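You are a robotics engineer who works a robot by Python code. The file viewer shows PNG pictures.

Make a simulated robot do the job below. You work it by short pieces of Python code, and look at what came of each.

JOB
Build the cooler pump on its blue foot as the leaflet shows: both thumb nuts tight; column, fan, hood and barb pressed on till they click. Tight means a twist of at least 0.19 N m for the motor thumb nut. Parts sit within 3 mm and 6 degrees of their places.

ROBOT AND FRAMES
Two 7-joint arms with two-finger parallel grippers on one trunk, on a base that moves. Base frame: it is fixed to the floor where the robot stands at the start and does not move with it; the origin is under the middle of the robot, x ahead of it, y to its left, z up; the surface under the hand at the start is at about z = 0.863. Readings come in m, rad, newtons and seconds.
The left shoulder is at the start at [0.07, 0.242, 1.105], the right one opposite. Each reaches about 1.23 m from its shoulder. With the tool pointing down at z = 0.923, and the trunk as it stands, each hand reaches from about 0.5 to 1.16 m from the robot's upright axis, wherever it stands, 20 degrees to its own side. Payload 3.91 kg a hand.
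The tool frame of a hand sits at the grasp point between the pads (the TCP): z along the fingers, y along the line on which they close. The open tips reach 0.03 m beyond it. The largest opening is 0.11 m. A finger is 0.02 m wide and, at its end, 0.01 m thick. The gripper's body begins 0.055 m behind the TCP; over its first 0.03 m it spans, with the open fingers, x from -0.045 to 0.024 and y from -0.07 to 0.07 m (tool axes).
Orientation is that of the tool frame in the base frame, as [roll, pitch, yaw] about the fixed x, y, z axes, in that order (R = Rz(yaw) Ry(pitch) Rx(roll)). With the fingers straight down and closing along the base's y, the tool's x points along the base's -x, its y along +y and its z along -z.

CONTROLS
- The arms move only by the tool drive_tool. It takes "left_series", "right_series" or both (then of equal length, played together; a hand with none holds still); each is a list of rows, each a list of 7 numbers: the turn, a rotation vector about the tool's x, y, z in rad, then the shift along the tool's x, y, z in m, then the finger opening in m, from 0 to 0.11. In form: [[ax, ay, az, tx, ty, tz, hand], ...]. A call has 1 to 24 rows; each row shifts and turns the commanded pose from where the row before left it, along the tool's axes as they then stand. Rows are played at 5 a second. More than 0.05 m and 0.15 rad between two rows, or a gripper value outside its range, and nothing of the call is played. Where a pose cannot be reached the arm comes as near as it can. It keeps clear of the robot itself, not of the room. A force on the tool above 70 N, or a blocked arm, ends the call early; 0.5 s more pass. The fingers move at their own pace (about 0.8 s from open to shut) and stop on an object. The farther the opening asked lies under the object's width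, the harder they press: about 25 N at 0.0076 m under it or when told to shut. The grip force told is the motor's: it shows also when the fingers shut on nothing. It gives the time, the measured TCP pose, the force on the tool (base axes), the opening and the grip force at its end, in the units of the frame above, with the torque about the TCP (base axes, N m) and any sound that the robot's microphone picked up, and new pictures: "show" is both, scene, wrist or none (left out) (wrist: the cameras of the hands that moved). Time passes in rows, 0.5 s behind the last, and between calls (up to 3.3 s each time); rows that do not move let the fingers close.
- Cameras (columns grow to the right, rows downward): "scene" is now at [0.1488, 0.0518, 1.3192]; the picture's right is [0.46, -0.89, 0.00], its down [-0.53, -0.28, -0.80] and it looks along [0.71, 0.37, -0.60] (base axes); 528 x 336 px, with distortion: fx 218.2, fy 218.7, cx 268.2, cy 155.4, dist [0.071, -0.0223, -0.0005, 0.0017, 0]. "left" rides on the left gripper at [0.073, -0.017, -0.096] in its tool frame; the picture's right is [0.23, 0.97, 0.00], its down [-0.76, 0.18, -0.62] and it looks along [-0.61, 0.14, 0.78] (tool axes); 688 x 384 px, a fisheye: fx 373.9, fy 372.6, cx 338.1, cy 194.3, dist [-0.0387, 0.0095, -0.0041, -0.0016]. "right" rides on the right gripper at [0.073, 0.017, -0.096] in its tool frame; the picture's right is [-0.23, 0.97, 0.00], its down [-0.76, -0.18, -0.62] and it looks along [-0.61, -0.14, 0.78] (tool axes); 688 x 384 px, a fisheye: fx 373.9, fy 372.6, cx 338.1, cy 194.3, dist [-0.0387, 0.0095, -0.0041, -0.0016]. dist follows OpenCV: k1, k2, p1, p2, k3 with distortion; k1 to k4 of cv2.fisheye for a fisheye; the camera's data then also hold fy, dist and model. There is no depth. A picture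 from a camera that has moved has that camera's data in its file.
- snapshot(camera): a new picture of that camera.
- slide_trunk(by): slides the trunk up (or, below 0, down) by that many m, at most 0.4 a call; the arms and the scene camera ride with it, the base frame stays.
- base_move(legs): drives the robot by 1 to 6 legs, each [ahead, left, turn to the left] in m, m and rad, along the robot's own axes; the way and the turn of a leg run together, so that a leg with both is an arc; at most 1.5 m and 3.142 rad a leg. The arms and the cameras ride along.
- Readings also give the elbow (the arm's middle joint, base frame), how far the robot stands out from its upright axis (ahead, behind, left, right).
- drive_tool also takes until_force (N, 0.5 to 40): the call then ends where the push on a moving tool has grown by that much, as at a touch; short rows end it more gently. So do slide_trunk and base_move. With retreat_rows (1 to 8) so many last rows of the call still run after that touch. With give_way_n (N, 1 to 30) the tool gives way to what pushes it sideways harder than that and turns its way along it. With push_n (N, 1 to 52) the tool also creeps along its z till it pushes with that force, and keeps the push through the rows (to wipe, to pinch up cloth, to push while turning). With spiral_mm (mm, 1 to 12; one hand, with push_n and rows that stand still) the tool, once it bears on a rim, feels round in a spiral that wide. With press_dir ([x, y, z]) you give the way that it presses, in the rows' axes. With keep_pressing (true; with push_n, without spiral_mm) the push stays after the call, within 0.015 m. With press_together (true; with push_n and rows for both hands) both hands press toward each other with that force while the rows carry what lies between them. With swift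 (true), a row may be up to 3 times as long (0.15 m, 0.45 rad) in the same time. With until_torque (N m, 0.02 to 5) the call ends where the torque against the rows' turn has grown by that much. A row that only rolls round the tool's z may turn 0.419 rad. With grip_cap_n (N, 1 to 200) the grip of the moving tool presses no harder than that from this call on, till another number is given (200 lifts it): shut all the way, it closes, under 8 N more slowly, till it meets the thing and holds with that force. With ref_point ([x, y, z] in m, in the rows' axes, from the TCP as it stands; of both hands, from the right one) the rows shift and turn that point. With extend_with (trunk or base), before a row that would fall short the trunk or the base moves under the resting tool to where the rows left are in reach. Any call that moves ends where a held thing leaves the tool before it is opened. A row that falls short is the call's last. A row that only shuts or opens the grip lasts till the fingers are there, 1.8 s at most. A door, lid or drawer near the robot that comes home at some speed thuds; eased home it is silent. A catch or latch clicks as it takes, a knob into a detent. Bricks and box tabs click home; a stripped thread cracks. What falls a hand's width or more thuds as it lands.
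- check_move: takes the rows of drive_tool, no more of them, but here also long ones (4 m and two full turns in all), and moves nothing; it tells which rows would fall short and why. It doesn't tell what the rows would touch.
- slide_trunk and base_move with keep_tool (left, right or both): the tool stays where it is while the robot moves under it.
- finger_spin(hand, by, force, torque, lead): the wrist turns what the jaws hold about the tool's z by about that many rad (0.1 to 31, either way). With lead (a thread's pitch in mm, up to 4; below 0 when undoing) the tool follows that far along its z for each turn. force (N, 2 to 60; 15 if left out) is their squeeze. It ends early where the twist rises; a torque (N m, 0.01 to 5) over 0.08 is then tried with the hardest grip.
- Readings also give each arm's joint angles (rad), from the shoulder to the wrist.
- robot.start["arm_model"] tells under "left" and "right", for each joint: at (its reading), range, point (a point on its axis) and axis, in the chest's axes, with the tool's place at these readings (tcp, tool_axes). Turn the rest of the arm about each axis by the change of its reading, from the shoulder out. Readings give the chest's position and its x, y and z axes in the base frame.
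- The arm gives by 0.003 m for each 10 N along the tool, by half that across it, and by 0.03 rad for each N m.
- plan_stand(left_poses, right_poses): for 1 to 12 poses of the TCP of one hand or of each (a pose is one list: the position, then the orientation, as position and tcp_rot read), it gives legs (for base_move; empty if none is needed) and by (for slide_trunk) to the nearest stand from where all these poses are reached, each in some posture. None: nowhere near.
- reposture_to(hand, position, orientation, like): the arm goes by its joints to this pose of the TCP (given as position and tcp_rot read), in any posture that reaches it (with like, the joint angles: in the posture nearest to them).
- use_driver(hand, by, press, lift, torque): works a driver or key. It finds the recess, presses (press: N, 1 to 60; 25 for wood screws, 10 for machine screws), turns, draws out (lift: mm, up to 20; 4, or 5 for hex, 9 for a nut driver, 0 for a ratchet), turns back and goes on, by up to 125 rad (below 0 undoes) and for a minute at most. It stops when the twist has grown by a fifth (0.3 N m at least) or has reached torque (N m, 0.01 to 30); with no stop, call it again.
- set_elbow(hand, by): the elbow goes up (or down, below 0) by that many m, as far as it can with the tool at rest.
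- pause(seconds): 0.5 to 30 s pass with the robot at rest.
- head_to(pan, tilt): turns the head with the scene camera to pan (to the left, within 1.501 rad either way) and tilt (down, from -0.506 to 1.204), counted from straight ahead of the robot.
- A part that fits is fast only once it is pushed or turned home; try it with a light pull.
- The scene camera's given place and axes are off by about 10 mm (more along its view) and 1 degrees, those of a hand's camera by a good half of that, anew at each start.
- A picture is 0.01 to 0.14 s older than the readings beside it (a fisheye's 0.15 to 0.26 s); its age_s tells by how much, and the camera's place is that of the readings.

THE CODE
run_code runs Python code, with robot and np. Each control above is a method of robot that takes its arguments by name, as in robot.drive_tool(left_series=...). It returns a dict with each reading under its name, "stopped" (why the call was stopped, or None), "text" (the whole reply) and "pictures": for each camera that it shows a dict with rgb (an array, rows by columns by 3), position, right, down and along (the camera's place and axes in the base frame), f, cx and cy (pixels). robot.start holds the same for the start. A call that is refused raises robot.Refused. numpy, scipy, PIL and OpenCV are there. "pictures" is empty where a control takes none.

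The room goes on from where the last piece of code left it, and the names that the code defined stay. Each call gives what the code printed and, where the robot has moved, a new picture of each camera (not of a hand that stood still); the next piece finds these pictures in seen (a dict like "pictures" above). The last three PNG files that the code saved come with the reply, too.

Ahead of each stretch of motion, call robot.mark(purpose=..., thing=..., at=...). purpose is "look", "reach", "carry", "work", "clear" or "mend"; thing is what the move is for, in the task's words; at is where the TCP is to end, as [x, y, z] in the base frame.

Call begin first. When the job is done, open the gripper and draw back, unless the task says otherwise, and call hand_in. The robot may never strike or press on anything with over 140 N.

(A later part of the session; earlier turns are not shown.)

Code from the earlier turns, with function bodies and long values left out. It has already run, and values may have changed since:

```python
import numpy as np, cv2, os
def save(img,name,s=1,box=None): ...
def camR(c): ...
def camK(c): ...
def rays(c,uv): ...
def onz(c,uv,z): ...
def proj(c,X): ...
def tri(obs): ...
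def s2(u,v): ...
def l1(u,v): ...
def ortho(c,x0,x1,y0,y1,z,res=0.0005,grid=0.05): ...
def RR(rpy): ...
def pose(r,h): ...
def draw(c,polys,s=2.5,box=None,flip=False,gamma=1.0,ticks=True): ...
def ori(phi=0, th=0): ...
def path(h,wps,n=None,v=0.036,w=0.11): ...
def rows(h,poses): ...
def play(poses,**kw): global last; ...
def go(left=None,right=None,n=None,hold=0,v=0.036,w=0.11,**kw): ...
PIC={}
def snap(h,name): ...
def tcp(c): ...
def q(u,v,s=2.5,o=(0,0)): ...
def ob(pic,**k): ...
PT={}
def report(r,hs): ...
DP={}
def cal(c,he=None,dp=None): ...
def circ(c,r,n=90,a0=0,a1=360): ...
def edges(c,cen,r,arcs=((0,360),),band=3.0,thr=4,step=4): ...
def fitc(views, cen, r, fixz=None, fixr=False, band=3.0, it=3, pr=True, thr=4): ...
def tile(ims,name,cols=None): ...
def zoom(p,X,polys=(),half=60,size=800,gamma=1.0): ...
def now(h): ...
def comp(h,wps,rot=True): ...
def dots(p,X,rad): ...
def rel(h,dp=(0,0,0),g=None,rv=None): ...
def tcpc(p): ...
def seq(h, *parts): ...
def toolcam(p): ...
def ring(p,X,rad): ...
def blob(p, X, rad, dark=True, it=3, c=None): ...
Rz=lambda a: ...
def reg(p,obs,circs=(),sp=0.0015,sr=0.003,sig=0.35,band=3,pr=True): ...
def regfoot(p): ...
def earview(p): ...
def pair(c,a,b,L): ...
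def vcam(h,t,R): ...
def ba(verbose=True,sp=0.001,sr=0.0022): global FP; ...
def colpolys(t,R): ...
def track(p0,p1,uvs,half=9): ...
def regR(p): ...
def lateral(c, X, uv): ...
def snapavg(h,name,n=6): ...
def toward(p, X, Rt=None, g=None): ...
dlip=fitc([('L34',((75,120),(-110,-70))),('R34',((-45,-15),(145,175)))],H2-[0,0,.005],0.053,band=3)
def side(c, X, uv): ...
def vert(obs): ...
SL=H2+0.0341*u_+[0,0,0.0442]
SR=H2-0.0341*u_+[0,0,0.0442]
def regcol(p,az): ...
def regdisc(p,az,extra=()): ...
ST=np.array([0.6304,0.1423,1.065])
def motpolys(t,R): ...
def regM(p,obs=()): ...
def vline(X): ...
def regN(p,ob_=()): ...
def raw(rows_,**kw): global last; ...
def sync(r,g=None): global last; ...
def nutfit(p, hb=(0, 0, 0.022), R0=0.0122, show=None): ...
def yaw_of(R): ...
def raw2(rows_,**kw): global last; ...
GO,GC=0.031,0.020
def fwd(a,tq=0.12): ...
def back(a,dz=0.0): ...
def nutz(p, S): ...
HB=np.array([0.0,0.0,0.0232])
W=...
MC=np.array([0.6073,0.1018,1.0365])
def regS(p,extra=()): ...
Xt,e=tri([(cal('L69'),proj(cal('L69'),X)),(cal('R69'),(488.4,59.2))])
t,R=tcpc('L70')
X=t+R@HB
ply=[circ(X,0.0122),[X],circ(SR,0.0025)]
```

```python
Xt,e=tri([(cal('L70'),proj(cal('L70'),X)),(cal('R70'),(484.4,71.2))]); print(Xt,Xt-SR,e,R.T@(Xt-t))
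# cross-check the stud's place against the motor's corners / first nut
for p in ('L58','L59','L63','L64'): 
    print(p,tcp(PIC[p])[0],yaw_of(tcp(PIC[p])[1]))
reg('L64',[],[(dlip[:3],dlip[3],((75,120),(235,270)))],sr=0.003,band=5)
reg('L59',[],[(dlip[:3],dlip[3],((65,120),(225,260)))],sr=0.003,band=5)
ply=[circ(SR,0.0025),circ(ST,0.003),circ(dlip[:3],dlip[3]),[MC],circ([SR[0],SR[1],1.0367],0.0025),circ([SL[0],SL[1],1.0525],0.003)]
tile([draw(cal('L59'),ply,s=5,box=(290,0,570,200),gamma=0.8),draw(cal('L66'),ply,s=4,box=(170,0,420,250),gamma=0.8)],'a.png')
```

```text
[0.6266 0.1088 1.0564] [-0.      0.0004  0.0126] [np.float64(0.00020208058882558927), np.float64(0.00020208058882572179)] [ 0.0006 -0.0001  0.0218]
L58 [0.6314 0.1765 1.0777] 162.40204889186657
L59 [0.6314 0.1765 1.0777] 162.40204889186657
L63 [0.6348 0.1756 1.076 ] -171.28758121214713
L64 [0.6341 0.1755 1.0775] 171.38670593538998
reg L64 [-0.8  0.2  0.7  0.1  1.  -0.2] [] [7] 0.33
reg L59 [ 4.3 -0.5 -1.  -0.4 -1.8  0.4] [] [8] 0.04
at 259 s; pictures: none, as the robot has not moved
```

View /workdir/runs/start0/a.png

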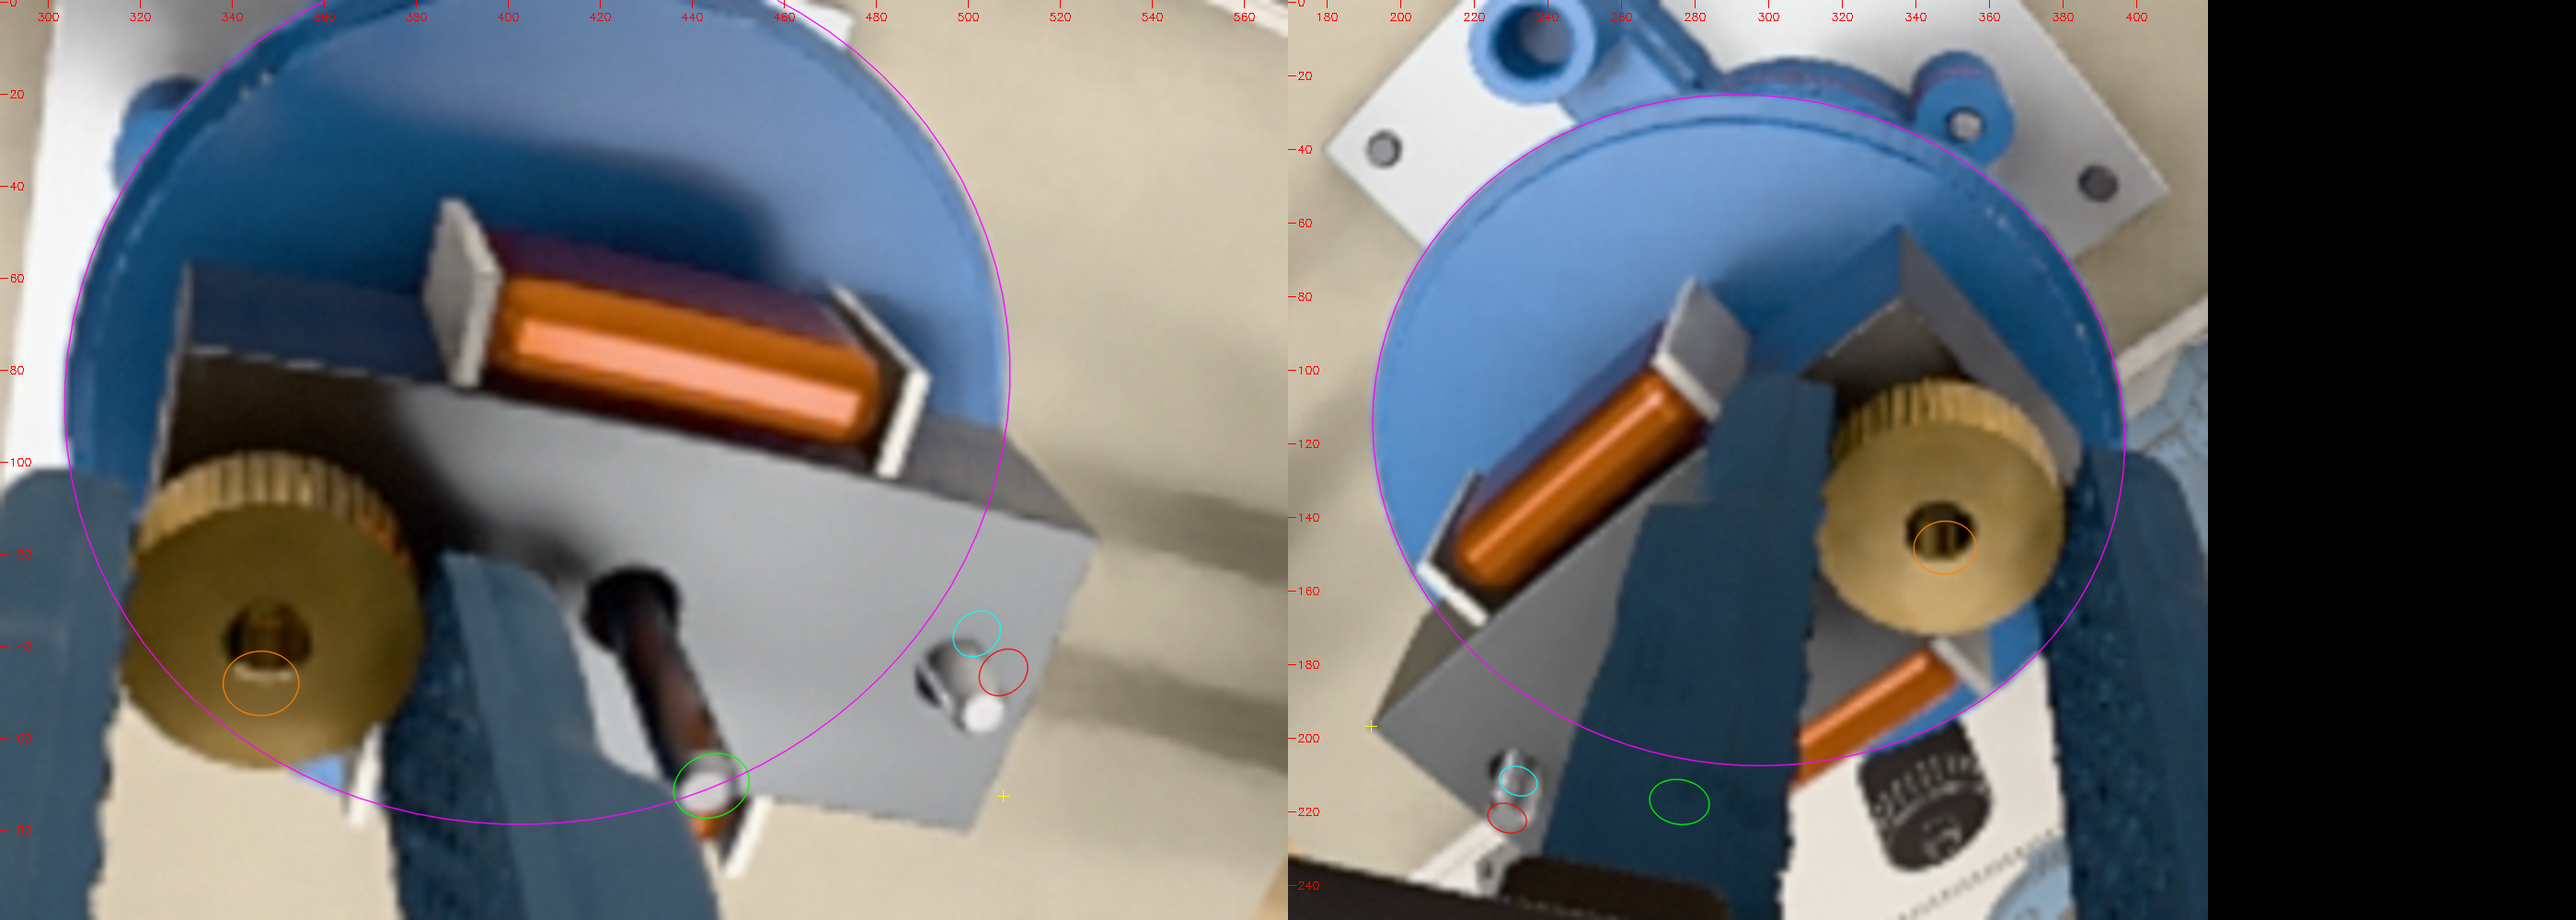

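```python
DP.pop('L59'); DP.pop('L64')
c=cal('L59'); A=onz(c,(528.5,116.5),1.0367); B=onz(c,(500.3,180.3),1.0367); S=onz(c,(503.0,153.9),1.044)
A,B,S=[np.ravel(a) for a in(A,B,S)]
e1=(A-B)/np.linalg.norm(A-B); e2=np.cross([0,0,1],e1); print(A,B,S,np.linalg.norm(A-B),(S-(A+B)/2)@e1,(S-(A+B)/2)@e2)
c=cal('L59'); A2=np.ravel(onz(c,(328.0,75.5),1.0367)); print('length',np.linalg.norm(A2-A))
save(draw(cal('L70'),(),s=10,box=(300,55,420,135),gamma=0.7),'l.png')
```

```text
[0.6318 0.0968 1.0367] [0.5977 0.105  1.0367] [0.6174 0.1101 1.044 ] 0.035073349805347175 0.0004560383164471136 0.009565942297630844
length 0.08751531755678915
at 259 s; pictures: l.png
```

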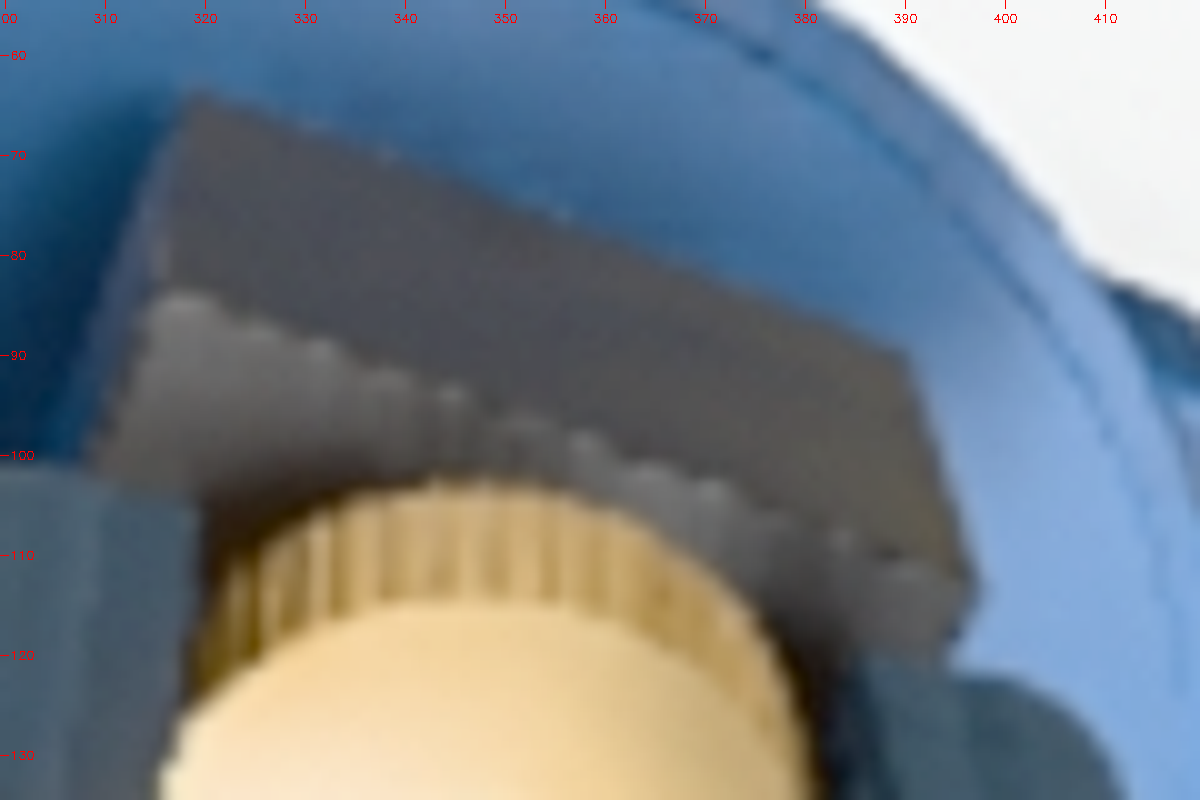

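```python
c=cal('L70'); A=np.ravel(onz(c,(316.0,82.8),1.0367)); B=np.ravel(onz(c,(397.0,113.3),1.0367))
e1=(A-B)/np.linalg.norm(A-B); e2=np.cross([0,0,1],e1); S=(A+B)/2+0.00046*e1+0.00957*e2; print(A,B,np.linalg.norm(A-B),S,np.round((Xt-S)*1e3,1))
```

```text
[0.6422 0.0961 1.0367] [0.608  0.1002 1.0367] 0.03444701794804737 [0.6267 0.1076 1.0367] [-0.1  1.2 19.7]
at 259 s; pictures: none, as the robot has not moved
```

```python
r=play(seq('left',('m',[rel('left',(0,-0.001,0))],2),('m',[rel('left',(0,-0.001,-0.006))],5)),until_force=5)
snap('left','L71'); snap('right','R71'); regR('R71'); regS('L71')
t,R=tcpc('L71'); HB=np.array([0.0005,0,0.022]); X=t+R@HB; print(t,R[:,2],X-SR,X)
ply=[circ(X,0.0122),[X],circ(SR,0.0025)]
tile([draw(cal('L71'),ply,s=3,box=(220,0,470,250),gamma=0.8),zoom('R71',SR+[0,0,0.005],ply,half=36,size=750,gamma=0.7)],'a.png')
```

```text
left p [0.6273 0.1082 1.0757] dp(mm) [ 0.1 -0.4  3.6] dR(mrad) [0. 0. 0.] F [-0.5, -3.0, 1.1] T [-0.05, -0.03, 0.01] w 0.0235 g 25.5 elb [0.3992, 0.5342, 1.4227]
   stopped: stopped in row 6 (left hand): the force on the tool changed by as much as was asked; the commanded pose now lies on the row's line, as far along as the tool got {'stopped in row 6 (left hand)': "the force on the tool changed by as much as was asked; the commanded pose now lies on the row's line, as far along as the tool got"}
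regR R71 6 [-0.  -2.1 -0.3  0.9  0.4 -1. ] 0.46
reg L71 [ 0.  -0.6  0.3  0.2 -7.5  1.6] [-0.4 -0.1] [23] 0.13
[0.6258 0.108  1.0762] [ 0.0043  0.0032 -1.    ] [-0.0007 -0.0009  0.0104] [0.6259 0.1075 1.0542]
at 260 s; pictures: scene, a.png
```

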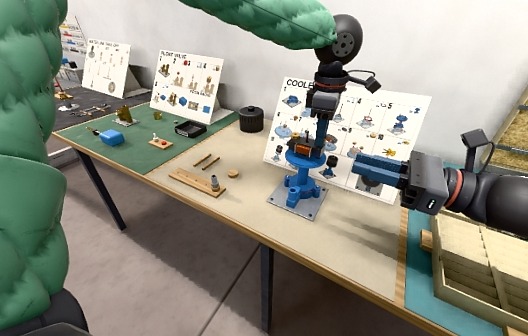

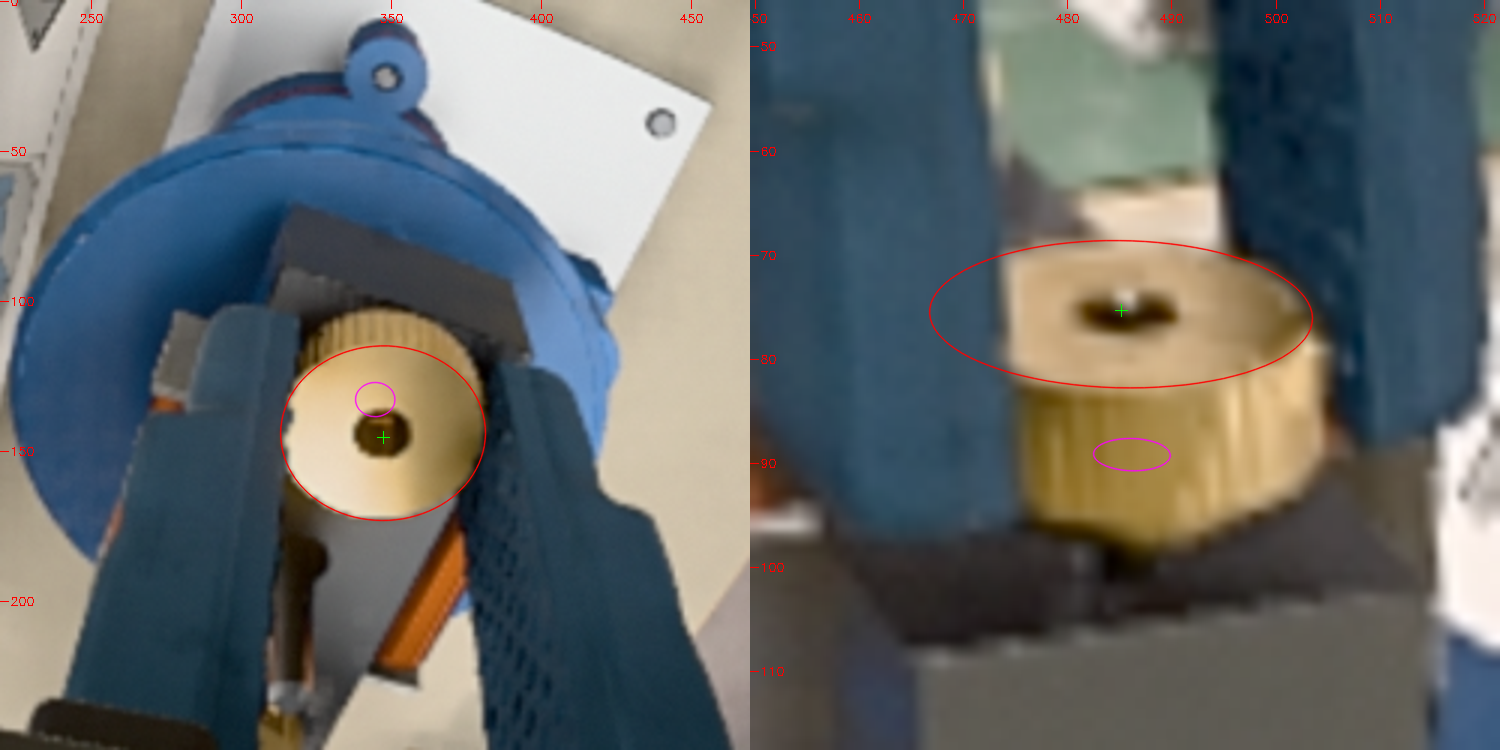

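```python
robot.mark(purpose='work',thing='second thumb nut',at=[0.627,0.108,1.073])
r=raw2([[0,0,0.409,0,0,0,0.012]]*11,push_n=4)
snap('left','L72'); snap('right','R72'); regR('R72')
SR2=np.array([0.6265,0.1076,1.0438])
tile([draw(cal('L72'),(),s=3,box=(220,0,470,250),gamma=0.8),zoom('R72',SR+[0,0,0.005],ply,half=36,size=750,gamma=0.7)],'a.png')
```

```text
t 264.0 p [0.6261, 0.1093, 1.0749] yaw -165.6 F [-1.0, -2.8, 2.0] T [-0.08, 0.06, 0.04] w 0.0235 25.2 [1.396, -4.712] None None
regR R72 6 [ 0.  -2.  -0.2  0.5  0.3 -0.9] 0.46
at 264 s; pictures: scene, left, a.png
```

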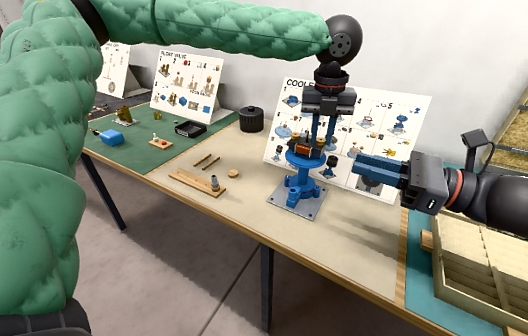

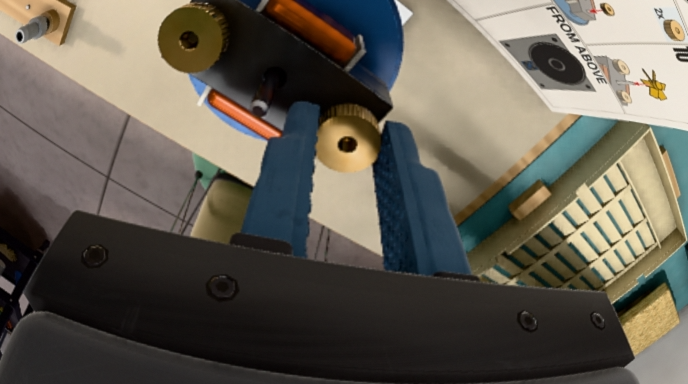

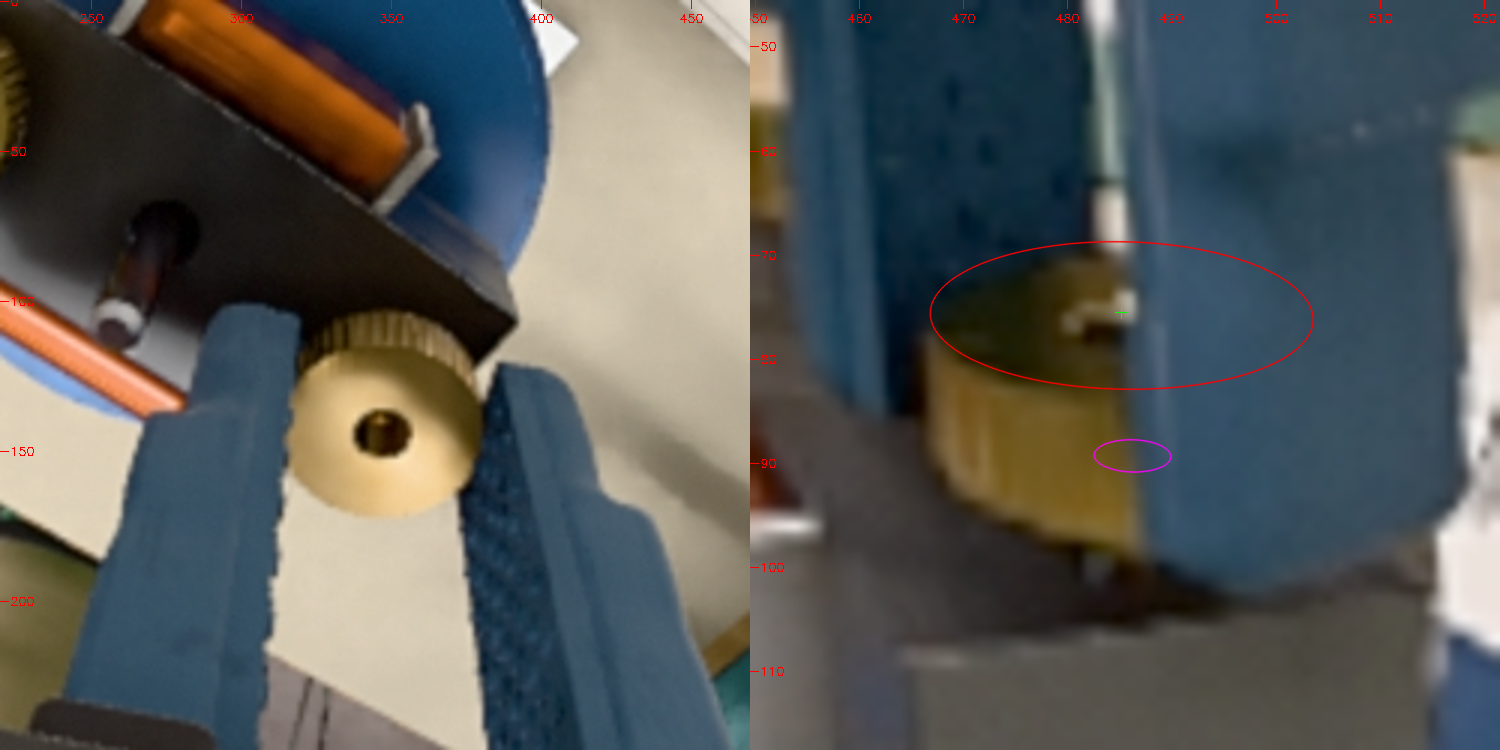

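```python
GC=0.020
for k in range(4):
    if k==0: r=raw2([[0,0,0,0,0,0,GO]]+[[0,0,-0.402,0,0,0,GO]]*11+[[0,0,-0.128,0.0007,0,0.0012,GO]])
    else: r=back(4.55)
    if r['stopped']: break
    p='R73_%d'%k; snap('right',p); regR(p); snap('left','L73_%d'%k); print('nut top',round(nutz(p,SR2),4))
    if k==1 and nutz(p,SR2)>nutz('R73_0',SR2)-0.0001: print('not sinking?'); break
    r=fwd(4.55)
    if r['stopped']: break
tile([zoom(p,SR+[0,0,0.005],ply[:1],half=30,size=600,gamma=0.7) for p in PIC if p.startswith('R73_')],'a.png')
```

```text
t 267.3 p [0.6257, 0.1085, 1.0708] yaw 94.9 F [-0.3, 0.1, -0.2] T [0.01, -0.01, -0.02] w 0.0314 0.1 [5.934, -0.175] None None
regR R73_0 6 [-0.1 -1.7 -0.4  0.6  0.4 -0.9] 0.29
nut top 1.0531
t 270.4 p [0.626, 0.1085, 1.0707] yaw -165.7 F [2.1, -2.7, -2.2] T [-0.08, -0.05, 0.01] w 0.0246 12.2 [1.396, -4.712] None None
t 273.5 p [0.6262, 0.109, 1.0707] yaw 94.9 F [-0.8, 0.4, 0.4] T [0.02, 0.0, -0.01] w 0.0313 0.0 [5.934, -0.175] None None
regR R73_1 6 [ 0.1 -1.8 -0.   0.4  0.4 -0.8] 0.45
nut top 1.0525
t 276.6 p [0.6264, 0.1085, 1.0708] yaw -165.7 F [1.5, 0.1, 1.9] T [0.0, -0.07, -0.01] w 0.0241 11.8 [1.396, -4.712] None None
t 279.7 p [0.6261, 0.1097, 1.071] yaw 95.1 F [-1.0, 0.4, 0.0] T [0.0, 0.02, 0.0] w 0.0306 0.0 [5.934, -0.175] None None
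regR R73_2 6 [ 0.1 -1.9 -0.1  0.7  0.4 -0.9] 0.26
nut top 1.0514
t 282.8 p [0.626, 0.1081, 1.0717] yaw -166.0 F [-2.2, -3.6, 3.2] T [-0.02, 0.07, 0.01] w 0.0241 12.2 [1.396, -4.712] None None
t 286.8 p [0.6257, 0.1076, 1.0713] yaw 95.0 F [-0.1, 0.8, -0.2] T [-0.02, 0.04, 0.02] w 0.0314 0.0 [5.934, -0.175] None None
regR R73_3 6 [ 0.3 -1.5 -0.2  0.7  0.4 -0.8] 0.38
nut top 1.051
t 289.9 p [0.6259, 0.108, 1.0717] yaw -165.8 F [-2.5, -3.4, 0.6] T [-0.08, 0.02, 0.01] w 0.0237 11.0 [1.396, -4.712] None None
at 290 s; pictures: scene
```

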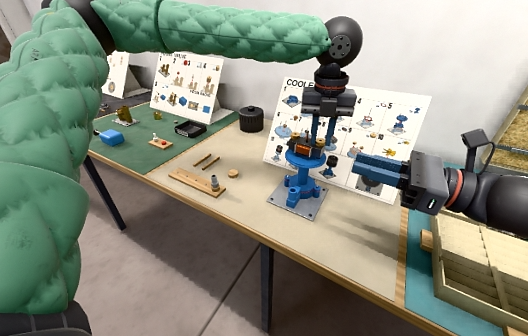

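View /workdir/runs/start0/a.png

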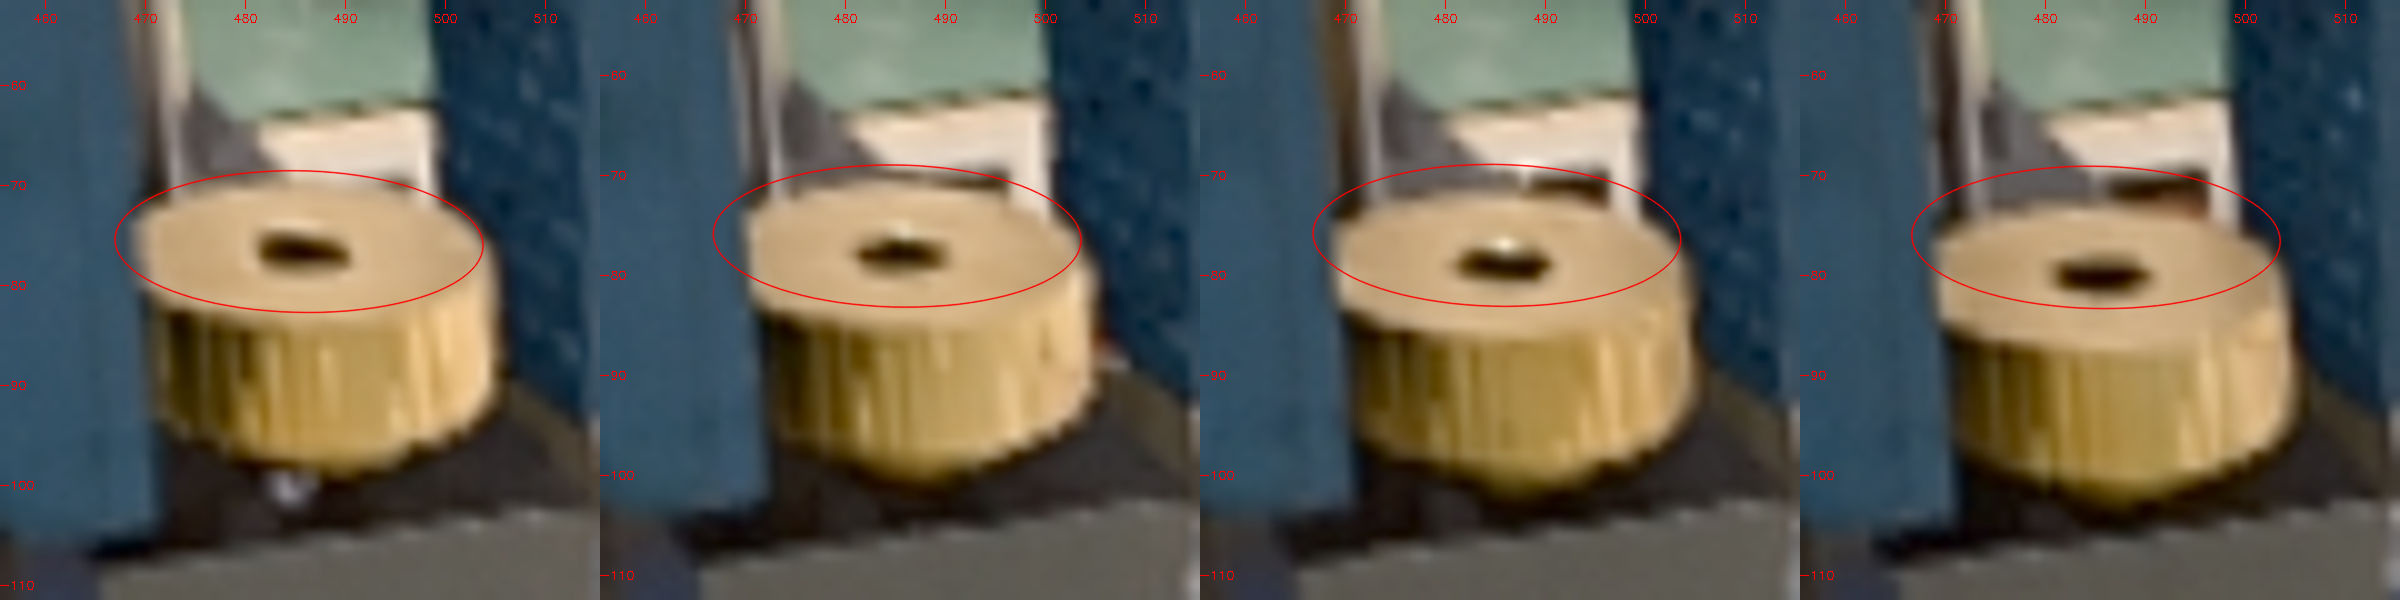

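```python
for k in range(4,6):
    if k==4: r=raw2([[0,0,0,0,0,0,GO]]+[[0,0,-0.402,0,0,0,GO]]*11+[[0,0,-0.128,0.0003,0,-0.001,GO]])
    else: r=back(4.55)
    if r['stopped']: break
    p='R73_%d'%k; snap('right',p); regR(p); print('nut top',round(nutz(p,SR2),4))
    r=fwd(4.55,0.11)
    if r['stopped']: break
snap('right','R74'); regR('R74'); print(nutz('R74',SR2))
tile([zoom(p,SR+[0,0,0.005],ply[:1],half=30,size=600,gamma=0.7) for p in ('R73_4','R73_5','R74') if p in PIC],'a.png')
```

```text
t 293.8 p [0.6263, 0.1073, 1.0737] yaw 95.0 F [-0.4, 0.3, 0.1] T [0.04, 0.01, -0.01] w 0.0308 0.0 [5.934, -0.175] None None
regR R73_4 6 [-0.  -1.2 -0.4  0.1  0.1 -1.3] 0.32
nut top 1.0505
t 296.9 p [0.6259, 0.108, 1.0729] yaw -96.5 F [0.4, -0.9, 1.7] T [0.04, -0.07, -0.02] w 0.0237 11.3 [2.618, -3.491] stopped in row 10 (left hand): the torque grew by the amount asked; the commanded pose is now the measured one None
regR R74 6 [ 0.1 -1.5 -0.2  0.7  0.1 -0.5] 0.24
1.0494999999999994
at 297 s; pictures: scene, left, a.png
```

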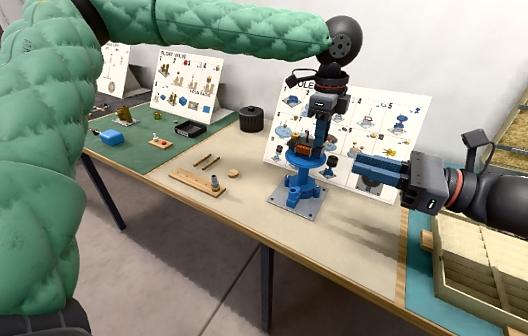

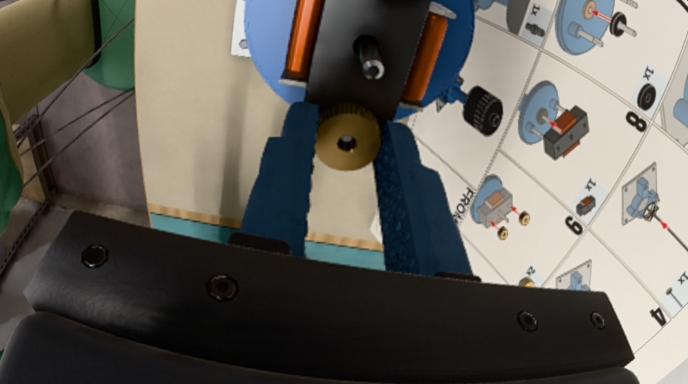

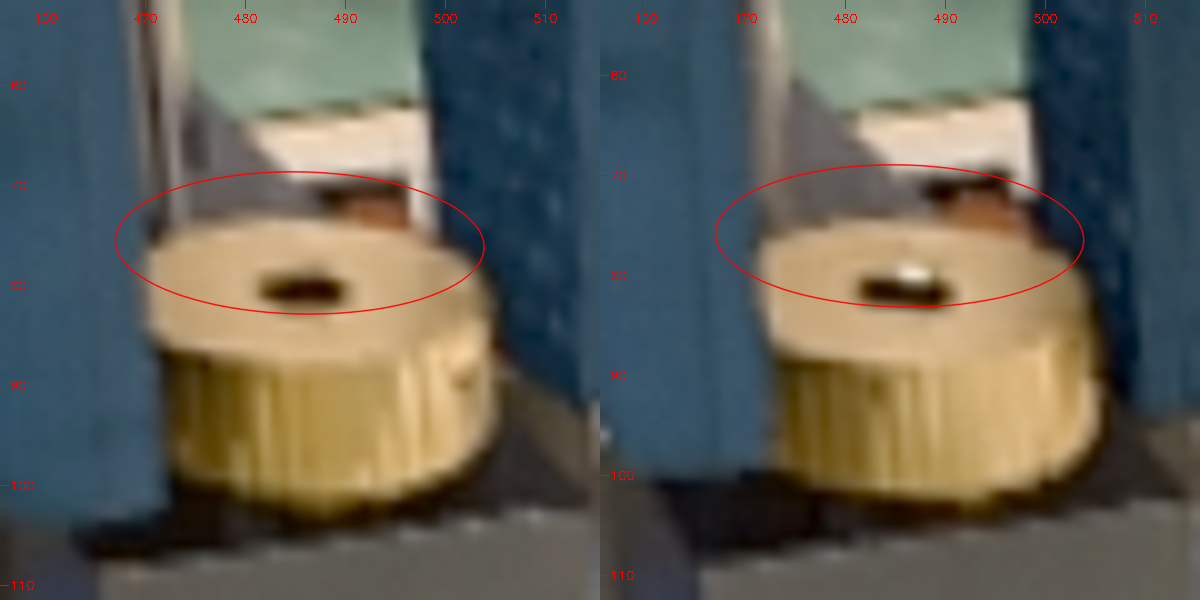

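```python
r=robot.finger_spin(hand='left',by=6,force=15,torque=0.27,lead=0.3)
print(r['text'][:200],r['text'][-120:]); sync(r,r['left_width'])
snap('left','L75'); snap('right','R75'); regR('R75'); print(nutz('R75',SR2)); snap('scene','S75')
tile([zoom('R75',SR+[0,0,0.005],ply[:1],half=45,size=700,gamma=0.7),zoom('S75',PT['fan'],[[PT['fan']]],half=60,size=700)],'a.png')
```

```text
time_s: 316.1
left_position: [0.6259, 0.1075, 1.073]
left_tcp_rot: [-3.138, -0.001, 1.748]
left_ft_force: [0.4, 0.5, -0.1]
left_mean force: [0.06, 0.43, -0.19]
left_torque: [0.0, -0.02, 0.01]
left_wid 0.0, -0.0082], [0.0, 1.0, 0.001], [0.0082, -0.001, 1.0]]
head pan, tilt: [0.422, 0.552]
fingers rolled: 6.004
strokes: 4
left p [0.6259 0.1075 1.073 ] dp(mm) [0. 0. 0.] dR(mrad) [0. 0. 0.] F [0.4, 0.5, -0.1] T [0.0, -0.02, 0.01] w 0.0372 g 0.0 elb [0.3986, 0.5303, 1.4315]
   stopped: None {'left_mean force': [0.06, 0.43, -0.19], 'right_mean force': [0.07, -0.22, -0.41], 'fingers rolled': 6.004, 'strokes': 4}
   yaw -79.8 z axis [-0.0037  0.0004 -1.    ] None t 316.1
regR R75 6 [-0.  -2.1 -0.3  0.9  0.3 -0.9] 0.27
1.0497999999999994
at 316 s; pictures: scene, right, left, a.png
```

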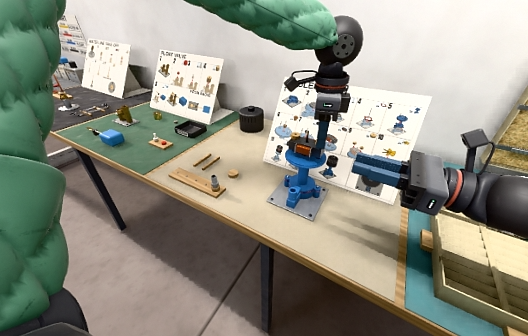

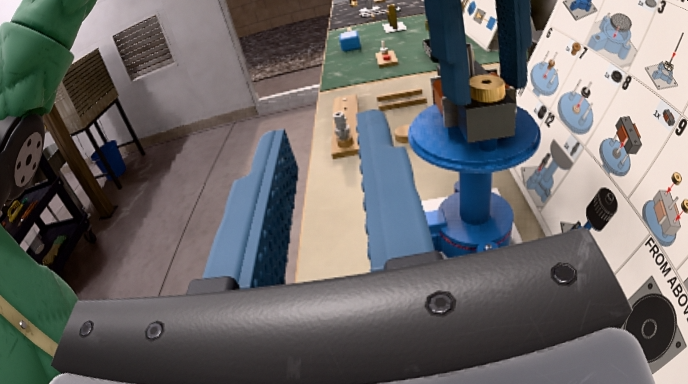

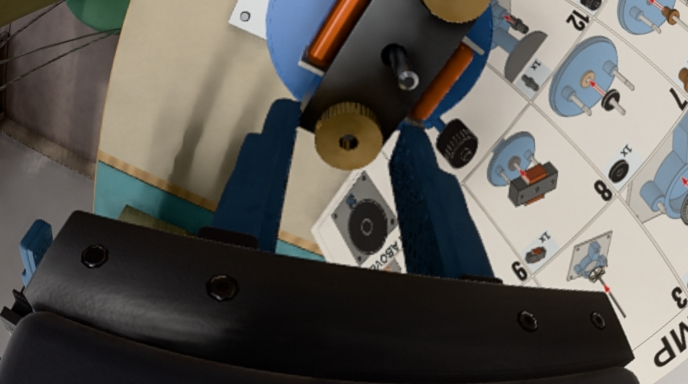

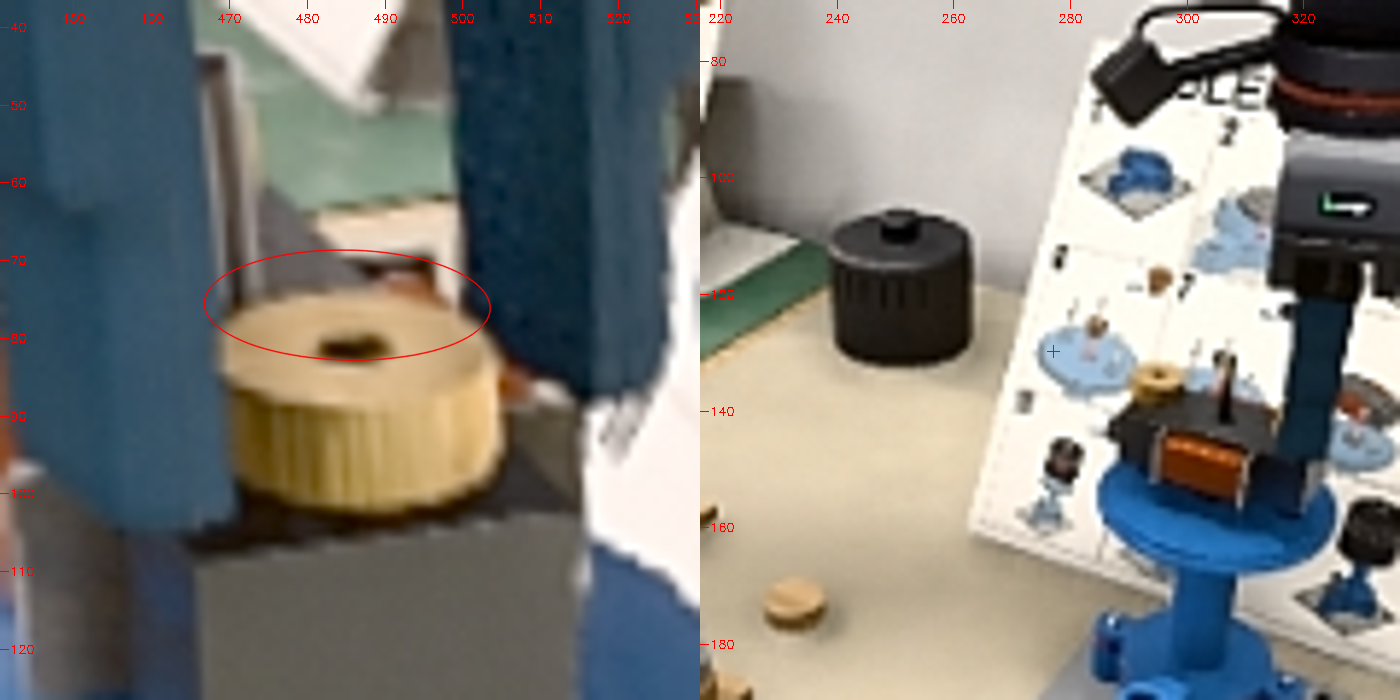

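```python
r=raw2([[0,0,0,0,0,0,0.0]]+[[0,0,0.045,0,0,0,0.0]]*20,until_torque=0.25)
snap('right','R76'); regR('R76'); print(nutz('R76',SR2))
```

```text
t 319.9 p [0.6259, 0.1079, 1.0731] yaw -106.1 F [-0.3, 0.6, 1.1] T [-0.01, 0.01, 0.0] w 0.0237 24.8 [2.443, -3.665] stopped in row 12 (left hand): the torque grew by the amount asked; the commanded pose is now the measured one None
regR R76 6 [ 0.1 -1.5 -0.1  0.4  0.4 -0.8] 0.27
1.0499999999999994
at 320 s; pictures: scene, left
```

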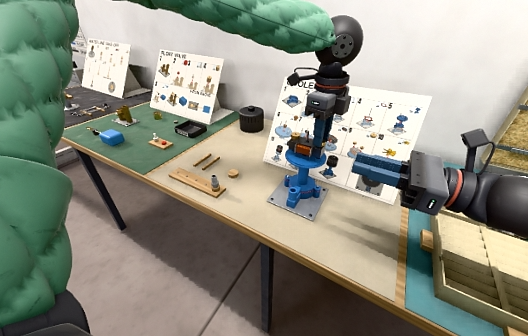

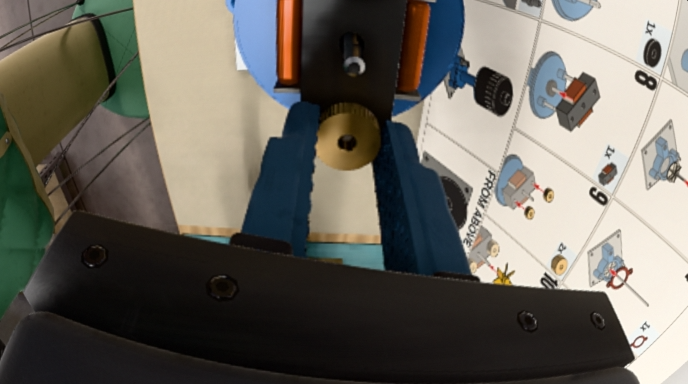

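```python
r=raw2([[0,0,0.05,0,0,0,0.0]]*8,until_torque=0.30)
snap('left','L77')
print(PT['fan'],PT['hood'])
ims=[]
for p in PIC:
    c=cal(p)
    X=np.array(PT['fan']); d=X-c['position']
    if d@c['along']<0.05 or c['hand']!='left': continue
    u,v=proj(c,X)
    if 0<u<688 and 0<v<290: print(p,np.round([u,v]),round(np.linalg.norm(d),3),np.round(c['position'],2))
```

```text
t 322.1 p [0.6256, 0.1075, 1.0733] yaw -128.5 F [0.5, -0.3, 2.9] T [0.02, 0.04, 0.03] w 0.0237 24.9 [1.92, -4.014] None None
[0.9566 0.3501 0.8751] [0.947  0.4742 0.9677]
L1 [ 91. 215.] 0.715 [0.49 0.7  1.29]
L2 [184. 267.] 0.649 [0.45 0.5  1.25]
L11 [133. 286.] 0.512 [0.55 0.53 1.13]
L15 [238. 182.] 0.451 [0.68 0.41 1.22]
L28 [230. 238.] 0.362 [0.7  0.42 1.12]
L29 [221. 256.] 0.345 [0.7  0.42 1.09]
L30 [441. 233.] 0.622 [0.56 0.14 1.3 ]
L31 [452. 276.] 0.559 [0.56 0.13 1.21]
L34 [449. 275.] 0.568 [0.55 0.14 1.21]
L37 [631. 140.] 0.53 [0.58 0.18 1.21]
L38 [630. 144.] 0.525 [0.58 0.19 1.2 ]
L38b [630. 144.] 0.525 [0.58 0.19 1.2 ]
L39 [631. 145.] 0.525 [0.58 0.19 1.2 ]
L40 [639. 151.] 0.514 [0.58 0.19 1.18]
L41 [660. 174.] 0.487 [0.58 0.18 1.13]
L42 [661. 176.] 0.485 [0.58 0.19 1.13]
L43 [661. 177.] 0.485 [0.58 0.19 1.13]
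L46 [633. 143.] 0.524 [0.58 0.19 1.2 ]
L47 [661. 173.] 0.484 [0.58 0.19 1.13]
L50 [457. 275.] 0.555 [0.57 0.13 1.21]
L51 [458. 278.] 0.555 [0.56 0.13 1.2 ]
L56 [619. 162.] 0.502 [0.58 0.22 1.18]
L57 [624. 165.] 0.496 [0.58 0.22 1.17]
L60 [614. 186.] 0.498 [0.58 0.21 1.17]
L61 [621. 175.] 0.496 [0.58 0.22 1.17]
L62_0 [ 31. 127.] 0.483 [0.66 0.11 1.17]
L62_1 [ 32. 126.] 0.483 [0.66 0.11 1.17]
L66 [630. 156.] 0.492 [0.58 0.22 1.17]
L69 [ 51. 179.] 0.531 [0.65 0.04 1.18]
L70 [ 47. 181.] 0.527 [0.65 0.04 1.17]
L71 [ 46. 183.] 0.527 [0.65 0.04 1.17]
L73_0 [ 33. 173.] 0.52 [0.65 0.04 1.16]
L73_1 [ 35. 172.] 0.521 [0.65 0.04 1.16]
L73_2 [ 34. 172.] 0.521 [0.65 0.04 1.16]
L73_3 [ 34. 173.] 0.522 [0.65 0.04 1.17]
at 322 s; pictures: scene, left
```

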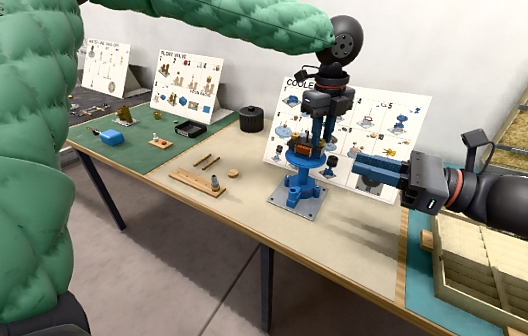

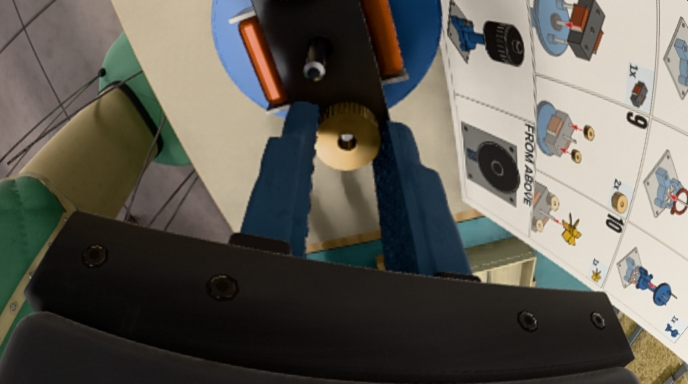

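```python
FN=np.array([0.9555,0.3504,0.876]); HD=np.array([0.947,0.474,0.967])
tile([zoom(p,FN+[0,0.04,0.02],[[FN],[HD]],half=h,size=800,gamma=0.7) for p,h in(('L15',110),('L28',130),('L29',130))],'a.png')
tile([draw(cal('L77'),(),s=6,box=(440,0,640,290),gamma=0.8),draw(cal('L60'),(),s=6,box=(380,0,620,200),gamma=0.8)],'l.png')
```

```text
at 322 s; pictures: none, as the robot has not moved
```

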